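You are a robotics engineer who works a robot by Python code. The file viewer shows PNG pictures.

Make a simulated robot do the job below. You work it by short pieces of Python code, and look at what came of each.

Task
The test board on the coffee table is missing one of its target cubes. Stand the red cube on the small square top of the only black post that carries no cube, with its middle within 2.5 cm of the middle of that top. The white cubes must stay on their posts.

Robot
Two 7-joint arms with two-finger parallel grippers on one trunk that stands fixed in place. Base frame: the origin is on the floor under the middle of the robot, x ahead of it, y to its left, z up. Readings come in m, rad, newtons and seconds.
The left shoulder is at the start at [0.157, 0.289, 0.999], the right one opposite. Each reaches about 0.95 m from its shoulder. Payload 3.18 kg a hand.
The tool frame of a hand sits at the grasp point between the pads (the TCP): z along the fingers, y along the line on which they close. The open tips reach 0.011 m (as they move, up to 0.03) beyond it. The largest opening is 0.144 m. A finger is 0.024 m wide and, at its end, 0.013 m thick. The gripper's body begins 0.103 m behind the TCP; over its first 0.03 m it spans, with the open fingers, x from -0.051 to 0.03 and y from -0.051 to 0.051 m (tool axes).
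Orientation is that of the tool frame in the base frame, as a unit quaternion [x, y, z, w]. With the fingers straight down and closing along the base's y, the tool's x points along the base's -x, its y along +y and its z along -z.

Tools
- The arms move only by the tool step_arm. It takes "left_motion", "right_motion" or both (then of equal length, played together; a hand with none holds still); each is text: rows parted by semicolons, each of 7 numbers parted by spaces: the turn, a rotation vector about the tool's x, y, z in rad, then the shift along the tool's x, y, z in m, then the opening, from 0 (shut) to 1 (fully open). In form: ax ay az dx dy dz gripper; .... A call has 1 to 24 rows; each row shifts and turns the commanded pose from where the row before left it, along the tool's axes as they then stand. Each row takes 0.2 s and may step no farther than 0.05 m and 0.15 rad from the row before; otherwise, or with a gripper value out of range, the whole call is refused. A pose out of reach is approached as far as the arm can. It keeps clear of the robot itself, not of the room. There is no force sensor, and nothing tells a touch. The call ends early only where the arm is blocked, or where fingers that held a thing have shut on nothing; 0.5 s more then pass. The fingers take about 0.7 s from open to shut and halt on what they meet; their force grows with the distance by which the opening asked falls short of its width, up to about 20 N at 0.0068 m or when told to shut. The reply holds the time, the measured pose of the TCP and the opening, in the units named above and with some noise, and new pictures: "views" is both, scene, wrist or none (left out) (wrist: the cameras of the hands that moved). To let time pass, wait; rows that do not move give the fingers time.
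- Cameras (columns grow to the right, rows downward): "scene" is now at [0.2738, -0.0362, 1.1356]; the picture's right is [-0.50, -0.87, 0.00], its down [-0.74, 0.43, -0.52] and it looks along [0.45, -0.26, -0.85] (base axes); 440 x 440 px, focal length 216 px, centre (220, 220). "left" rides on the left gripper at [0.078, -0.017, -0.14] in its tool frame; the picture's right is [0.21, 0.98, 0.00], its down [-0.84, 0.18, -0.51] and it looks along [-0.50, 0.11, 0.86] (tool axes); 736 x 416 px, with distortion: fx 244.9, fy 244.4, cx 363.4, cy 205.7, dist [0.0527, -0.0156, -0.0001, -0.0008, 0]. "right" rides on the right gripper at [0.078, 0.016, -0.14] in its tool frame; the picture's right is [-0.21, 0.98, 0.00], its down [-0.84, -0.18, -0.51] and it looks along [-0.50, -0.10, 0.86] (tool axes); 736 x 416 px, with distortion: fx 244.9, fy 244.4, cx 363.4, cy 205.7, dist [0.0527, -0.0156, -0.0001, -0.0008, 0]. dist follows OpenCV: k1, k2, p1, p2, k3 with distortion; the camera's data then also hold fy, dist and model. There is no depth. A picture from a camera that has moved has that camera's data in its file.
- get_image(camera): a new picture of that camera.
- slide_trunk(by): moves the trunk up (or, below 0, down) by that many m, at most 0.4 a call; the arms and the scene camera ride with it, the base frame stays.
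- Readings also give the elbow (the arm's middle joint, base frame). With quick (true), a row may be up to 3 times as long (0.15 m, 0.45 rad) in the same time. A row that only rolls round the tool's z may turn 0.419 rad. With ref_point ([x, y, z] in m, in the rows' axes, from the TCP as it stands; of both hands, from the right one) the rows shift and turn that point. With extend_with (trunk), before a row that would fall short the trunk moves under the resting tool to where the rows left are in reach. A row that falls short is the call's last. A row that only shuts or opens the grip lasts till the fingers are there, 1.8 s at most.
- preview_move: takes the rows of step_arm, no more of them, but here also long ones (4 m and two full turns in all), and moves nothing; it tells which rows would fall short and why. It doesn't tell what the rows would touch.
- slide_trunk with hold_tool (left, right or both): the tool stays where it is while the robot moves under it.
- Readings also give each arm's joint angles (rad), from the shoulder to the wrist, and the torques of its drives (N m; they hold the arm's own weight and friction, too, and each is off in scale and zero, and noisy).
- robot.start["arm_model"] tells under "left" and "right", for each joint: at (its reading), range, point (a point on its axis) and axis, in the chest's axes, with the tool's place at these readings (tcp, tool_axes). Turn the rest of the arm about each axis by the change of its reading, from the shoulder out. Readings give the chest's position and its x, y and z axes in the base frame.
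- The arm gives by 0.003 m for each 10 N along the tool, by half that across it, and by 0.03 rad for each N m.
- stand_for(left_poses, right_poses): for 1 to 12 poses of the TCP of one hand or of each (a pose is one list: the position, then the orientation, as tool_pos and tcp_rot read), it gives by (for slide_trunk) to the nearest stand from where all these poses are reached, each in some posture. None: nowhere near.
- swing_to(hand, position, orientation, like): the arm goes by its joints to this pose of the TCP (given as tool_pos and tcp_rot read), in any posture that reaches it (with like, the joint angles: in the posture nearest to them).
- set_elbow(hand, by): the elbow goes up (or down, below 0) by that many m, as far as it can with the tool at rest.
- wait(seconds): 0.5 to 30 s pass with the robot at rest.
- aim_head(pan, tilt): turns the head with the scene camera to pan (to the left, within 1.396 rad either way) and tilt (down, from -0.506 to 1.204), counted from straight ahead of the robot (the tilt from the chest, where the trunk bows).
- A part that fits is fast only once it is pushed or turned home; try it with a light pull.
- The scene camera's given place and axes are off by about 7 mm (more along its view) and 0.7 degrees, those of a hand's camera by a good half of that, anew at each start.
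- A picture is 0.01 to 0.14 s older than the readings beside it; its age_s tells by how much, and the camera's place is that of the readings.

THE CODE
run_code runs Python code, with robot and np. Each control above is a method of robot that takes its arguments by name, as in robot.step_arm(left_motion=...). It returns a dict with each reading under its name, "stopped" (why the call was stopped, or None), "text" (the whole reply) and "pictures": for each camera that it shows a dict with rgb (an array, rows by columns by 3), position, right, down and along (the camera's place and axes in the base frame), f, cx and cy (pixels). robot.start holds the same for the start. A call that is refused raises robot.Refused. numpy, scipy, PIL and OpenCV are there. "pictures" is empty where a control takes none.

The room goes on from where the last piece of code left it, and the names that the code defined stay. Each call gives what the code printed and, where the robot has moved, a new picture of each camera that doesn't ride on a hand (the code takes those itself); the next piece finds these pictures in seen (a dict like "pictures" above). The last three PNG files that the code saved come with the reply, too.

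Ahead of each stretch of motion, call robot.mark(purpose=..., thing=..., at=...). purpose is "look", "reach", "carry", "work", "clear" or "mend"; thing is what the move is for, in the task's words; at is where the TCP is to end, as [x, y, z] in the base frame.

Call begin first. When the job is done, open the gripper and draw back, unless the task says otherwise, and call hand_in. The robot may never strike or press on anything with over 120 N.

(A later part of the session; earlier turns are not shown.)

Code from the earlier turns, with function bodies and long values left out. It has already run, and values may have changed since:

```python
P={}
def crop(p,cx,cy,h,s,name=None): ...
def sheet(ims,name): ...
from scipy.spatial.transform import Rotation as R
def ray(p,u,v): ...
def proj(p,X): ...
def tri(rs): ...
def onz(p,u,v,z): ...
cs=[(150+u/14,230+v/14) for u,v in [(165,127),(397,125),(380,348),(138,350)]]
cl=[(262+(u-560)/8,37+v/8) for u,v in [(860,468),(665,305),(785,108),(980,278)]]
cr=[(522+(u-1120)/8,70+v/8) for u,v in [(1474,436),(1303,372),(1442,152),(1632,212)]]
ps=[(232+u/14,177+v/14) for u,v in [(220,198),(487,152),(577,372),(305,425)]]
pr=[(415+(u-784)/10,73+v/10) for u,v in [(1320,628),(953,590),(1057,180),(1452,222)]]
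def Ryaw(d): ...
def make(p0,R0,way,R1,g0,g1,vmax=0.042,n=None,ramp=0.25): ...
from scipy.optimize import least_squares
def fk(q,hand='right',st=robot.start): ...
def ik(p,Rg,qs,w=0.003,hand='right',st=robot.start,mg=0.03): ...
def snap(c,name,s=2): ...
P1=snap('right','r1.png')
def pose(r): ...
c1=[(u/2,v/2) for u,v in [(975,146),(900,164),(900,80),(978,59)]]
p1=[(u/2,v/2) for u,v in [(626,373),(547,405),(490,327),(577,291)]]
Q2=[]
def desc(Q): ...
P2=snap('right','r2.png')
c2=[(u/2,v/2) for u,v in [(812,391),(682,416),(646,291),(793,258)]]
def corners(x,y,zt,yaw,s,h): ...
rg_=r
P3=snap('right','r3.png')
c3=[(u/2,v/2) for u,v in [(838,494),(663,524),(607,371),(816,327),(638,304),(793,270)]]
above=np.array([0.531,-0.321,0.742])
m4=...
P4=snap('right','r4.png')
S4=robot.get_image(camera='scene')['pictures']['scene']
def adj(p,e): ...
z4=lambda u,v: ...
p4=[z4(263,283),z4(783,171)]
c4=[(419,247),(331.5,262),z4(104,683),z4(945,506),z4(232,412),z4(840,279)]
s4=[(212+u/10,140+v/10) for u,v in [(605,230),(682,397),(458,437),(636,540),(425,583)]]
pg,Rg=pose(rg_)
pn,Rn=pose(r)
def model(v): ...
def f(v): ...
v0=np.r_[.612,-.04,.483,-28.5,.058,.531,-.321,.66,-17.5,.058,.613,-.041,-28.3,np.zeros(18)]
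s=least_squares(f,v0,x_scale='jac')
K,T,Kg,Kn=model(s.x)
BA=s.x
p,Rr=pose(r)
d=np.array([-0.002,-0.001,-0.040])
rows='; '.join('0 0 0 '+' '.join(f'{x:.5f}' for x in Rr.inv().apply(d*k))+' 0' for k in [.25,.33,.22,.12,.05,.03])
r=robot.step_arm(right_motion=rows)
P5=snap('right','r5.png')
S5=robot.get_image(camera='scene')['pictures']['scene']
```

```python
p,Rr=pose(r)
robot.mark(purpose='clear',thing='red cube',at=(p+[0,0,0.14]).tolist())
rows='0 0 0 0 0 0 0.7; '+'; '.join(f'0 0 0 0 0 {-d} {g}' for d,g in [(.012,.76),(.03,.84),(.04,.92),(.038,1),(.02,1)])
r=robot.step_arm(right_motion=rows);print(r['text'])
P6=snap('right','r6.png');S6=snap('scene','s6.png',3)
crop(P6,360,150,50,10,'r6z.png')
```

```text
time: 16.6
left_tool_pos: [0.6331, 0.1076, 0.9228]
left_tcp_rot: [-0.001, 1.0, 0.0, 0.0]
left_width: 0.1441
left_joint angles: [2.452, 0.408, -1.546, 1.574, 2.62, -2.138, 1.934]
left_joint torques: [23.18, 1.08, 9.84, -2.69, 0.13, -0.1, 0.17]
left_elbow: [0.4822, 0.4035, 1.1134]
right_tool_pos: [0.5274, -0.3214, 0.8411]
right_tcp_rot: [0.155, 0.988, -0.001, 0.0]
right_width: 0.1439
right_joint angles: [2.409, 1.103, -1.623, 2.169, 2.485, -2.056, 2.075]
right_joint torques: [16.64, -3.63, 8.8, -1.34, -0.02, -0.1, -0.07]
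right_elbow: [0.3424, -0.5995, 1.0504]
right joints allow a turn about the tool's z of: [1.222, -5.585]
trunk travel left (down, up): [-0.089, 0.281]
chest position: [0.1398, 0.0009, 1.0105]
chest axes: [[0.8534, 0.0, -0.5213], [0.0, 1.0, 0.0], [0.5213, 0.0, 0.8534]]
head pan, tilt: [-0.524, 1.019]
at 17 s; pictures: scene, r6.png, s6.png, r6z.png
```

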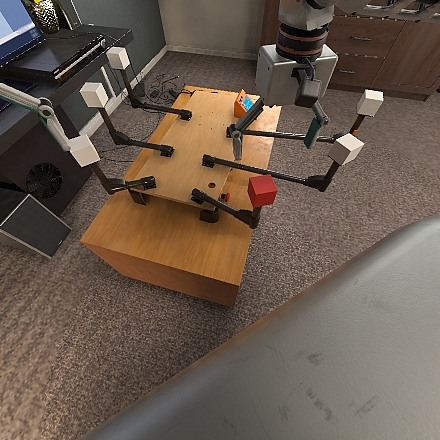

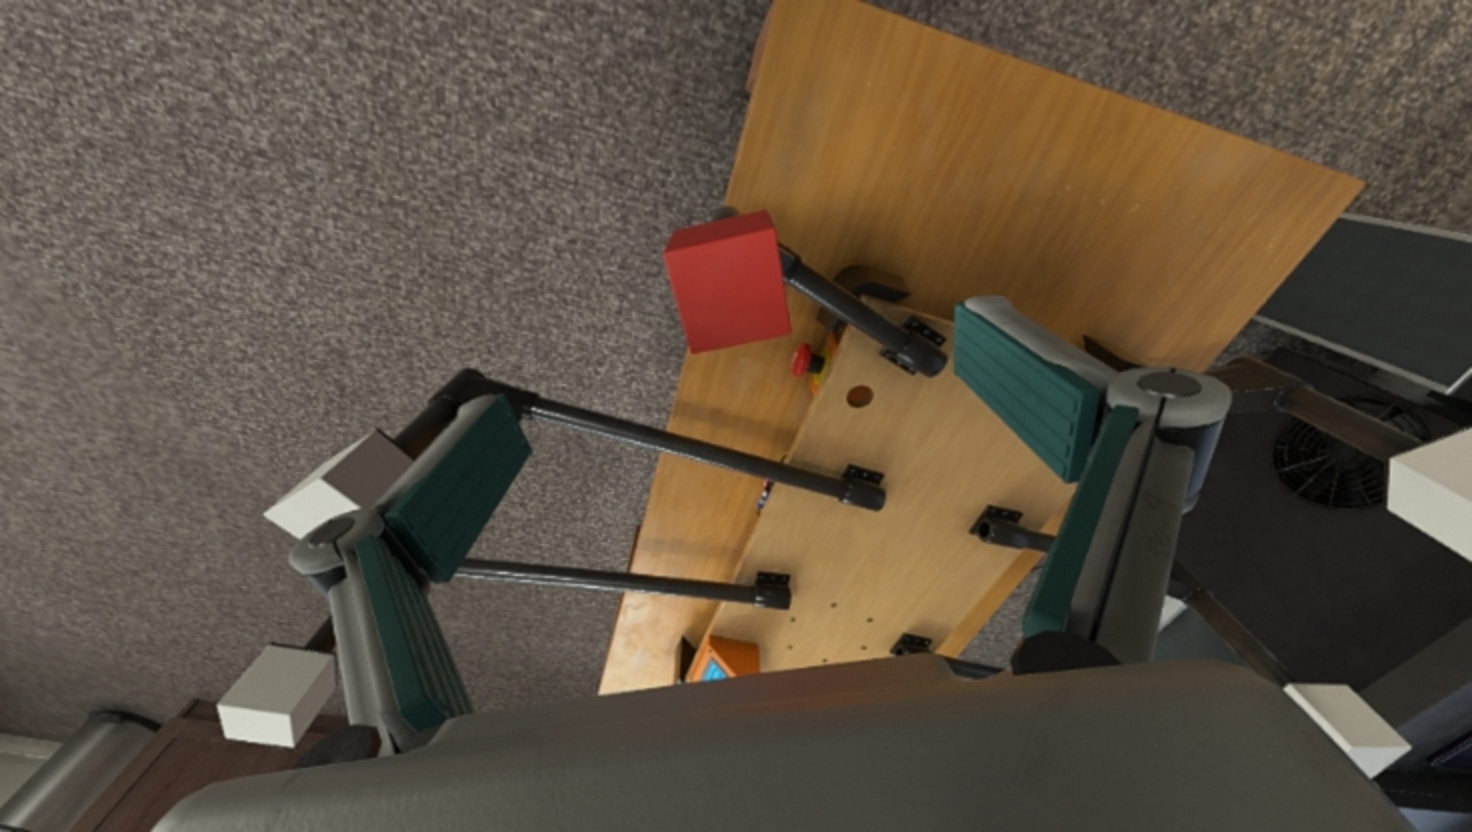

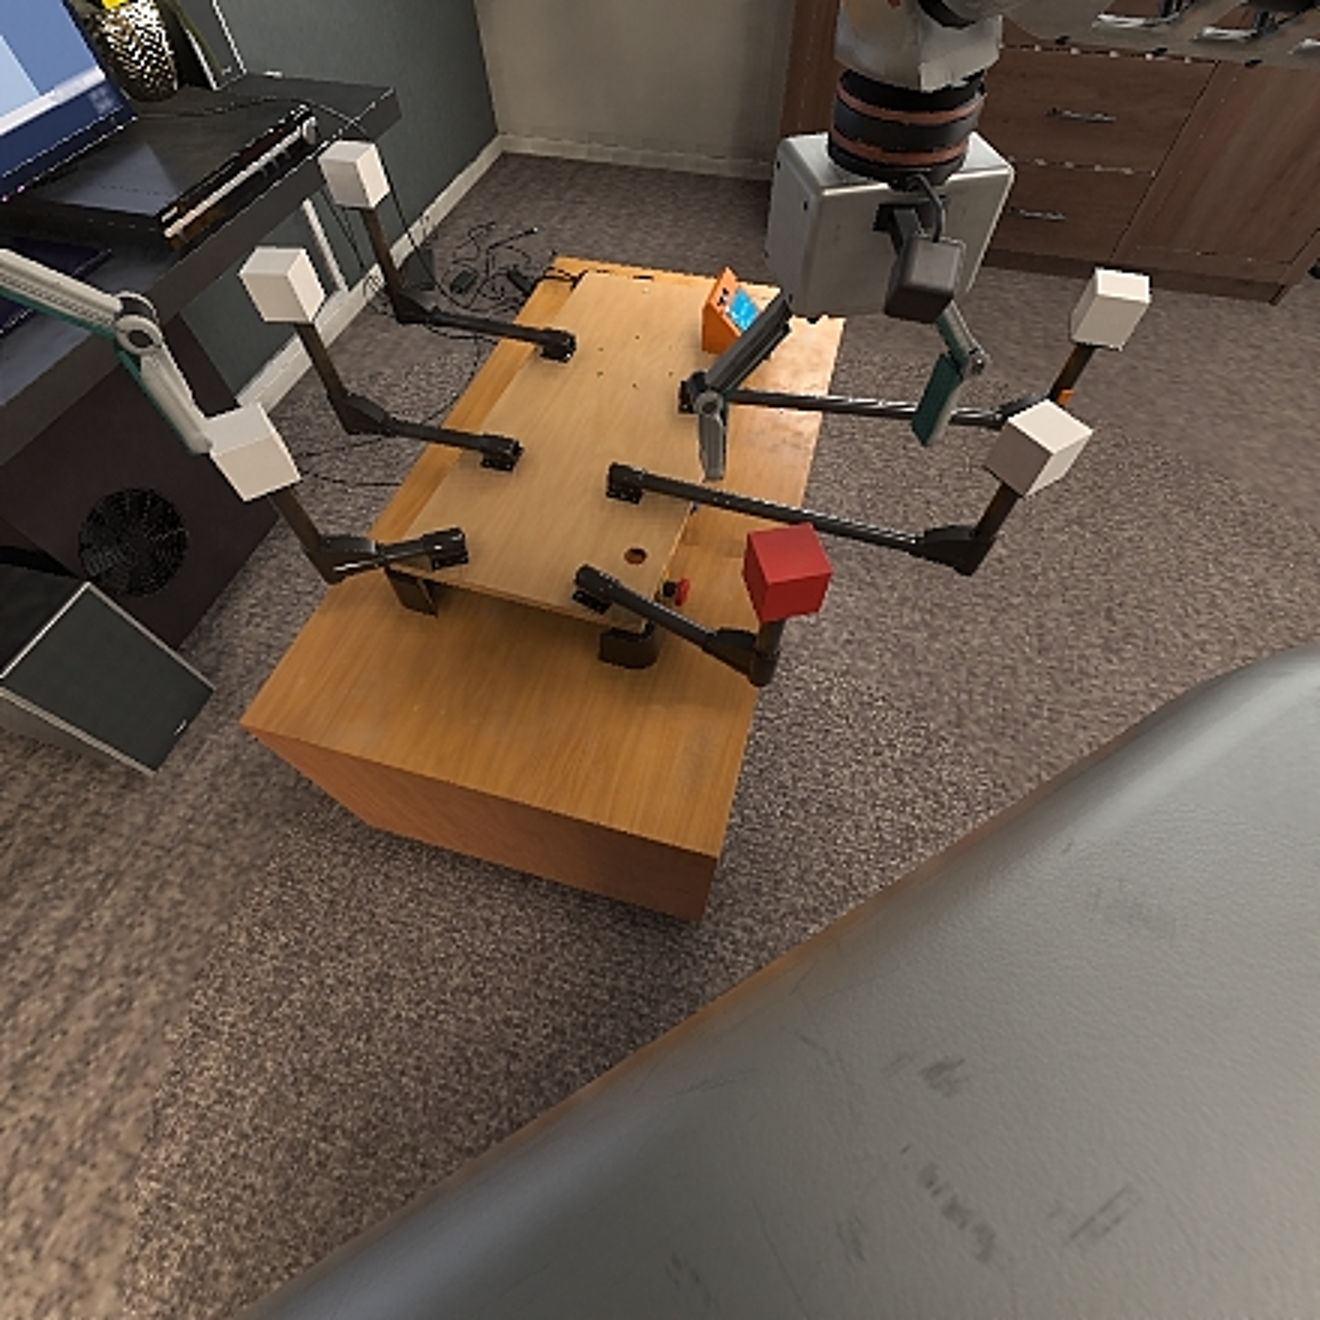

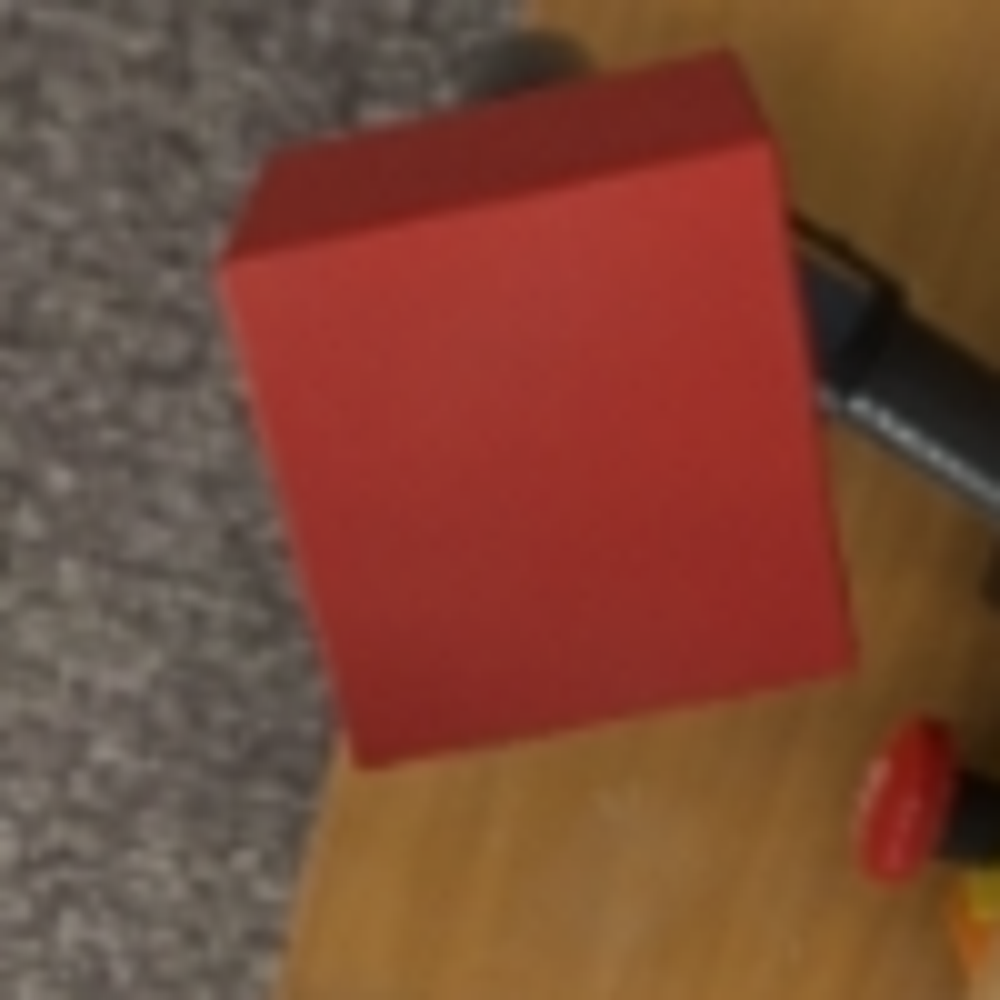

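```python
c6=[(310+u/10,100+v/10) for u,v in [(857,670),(360,773),(216,267),(772,140),(270,158),(730,48)]]
q=adj(P6,BA[25:31])
s=least_squares(lambda v:np.concatenate([proj(q,corners(*v,BA[4],BA[4])[i])-np.array(c) for i,c in zip([0,1,2,3,6,7],c6)]),[.53,-.32,.72,-17])
print(s.x,'offset',s.x[:2]-BA[5:7],np.linalg.norm(s.x[:2]-BA[5:7]),'gap',s.x[2]-BA[4]-BA[7])
```

```text
[  0.5316  -0.323    0.7203 -17.32  ] offset [-0.0013  0.0013] 0.0018419553889863014 gap 0.0008980498070277898
at 17 s; pictures: none, as the robot has not moved
```

Request:
hand_in()

```text
Handed in.
```

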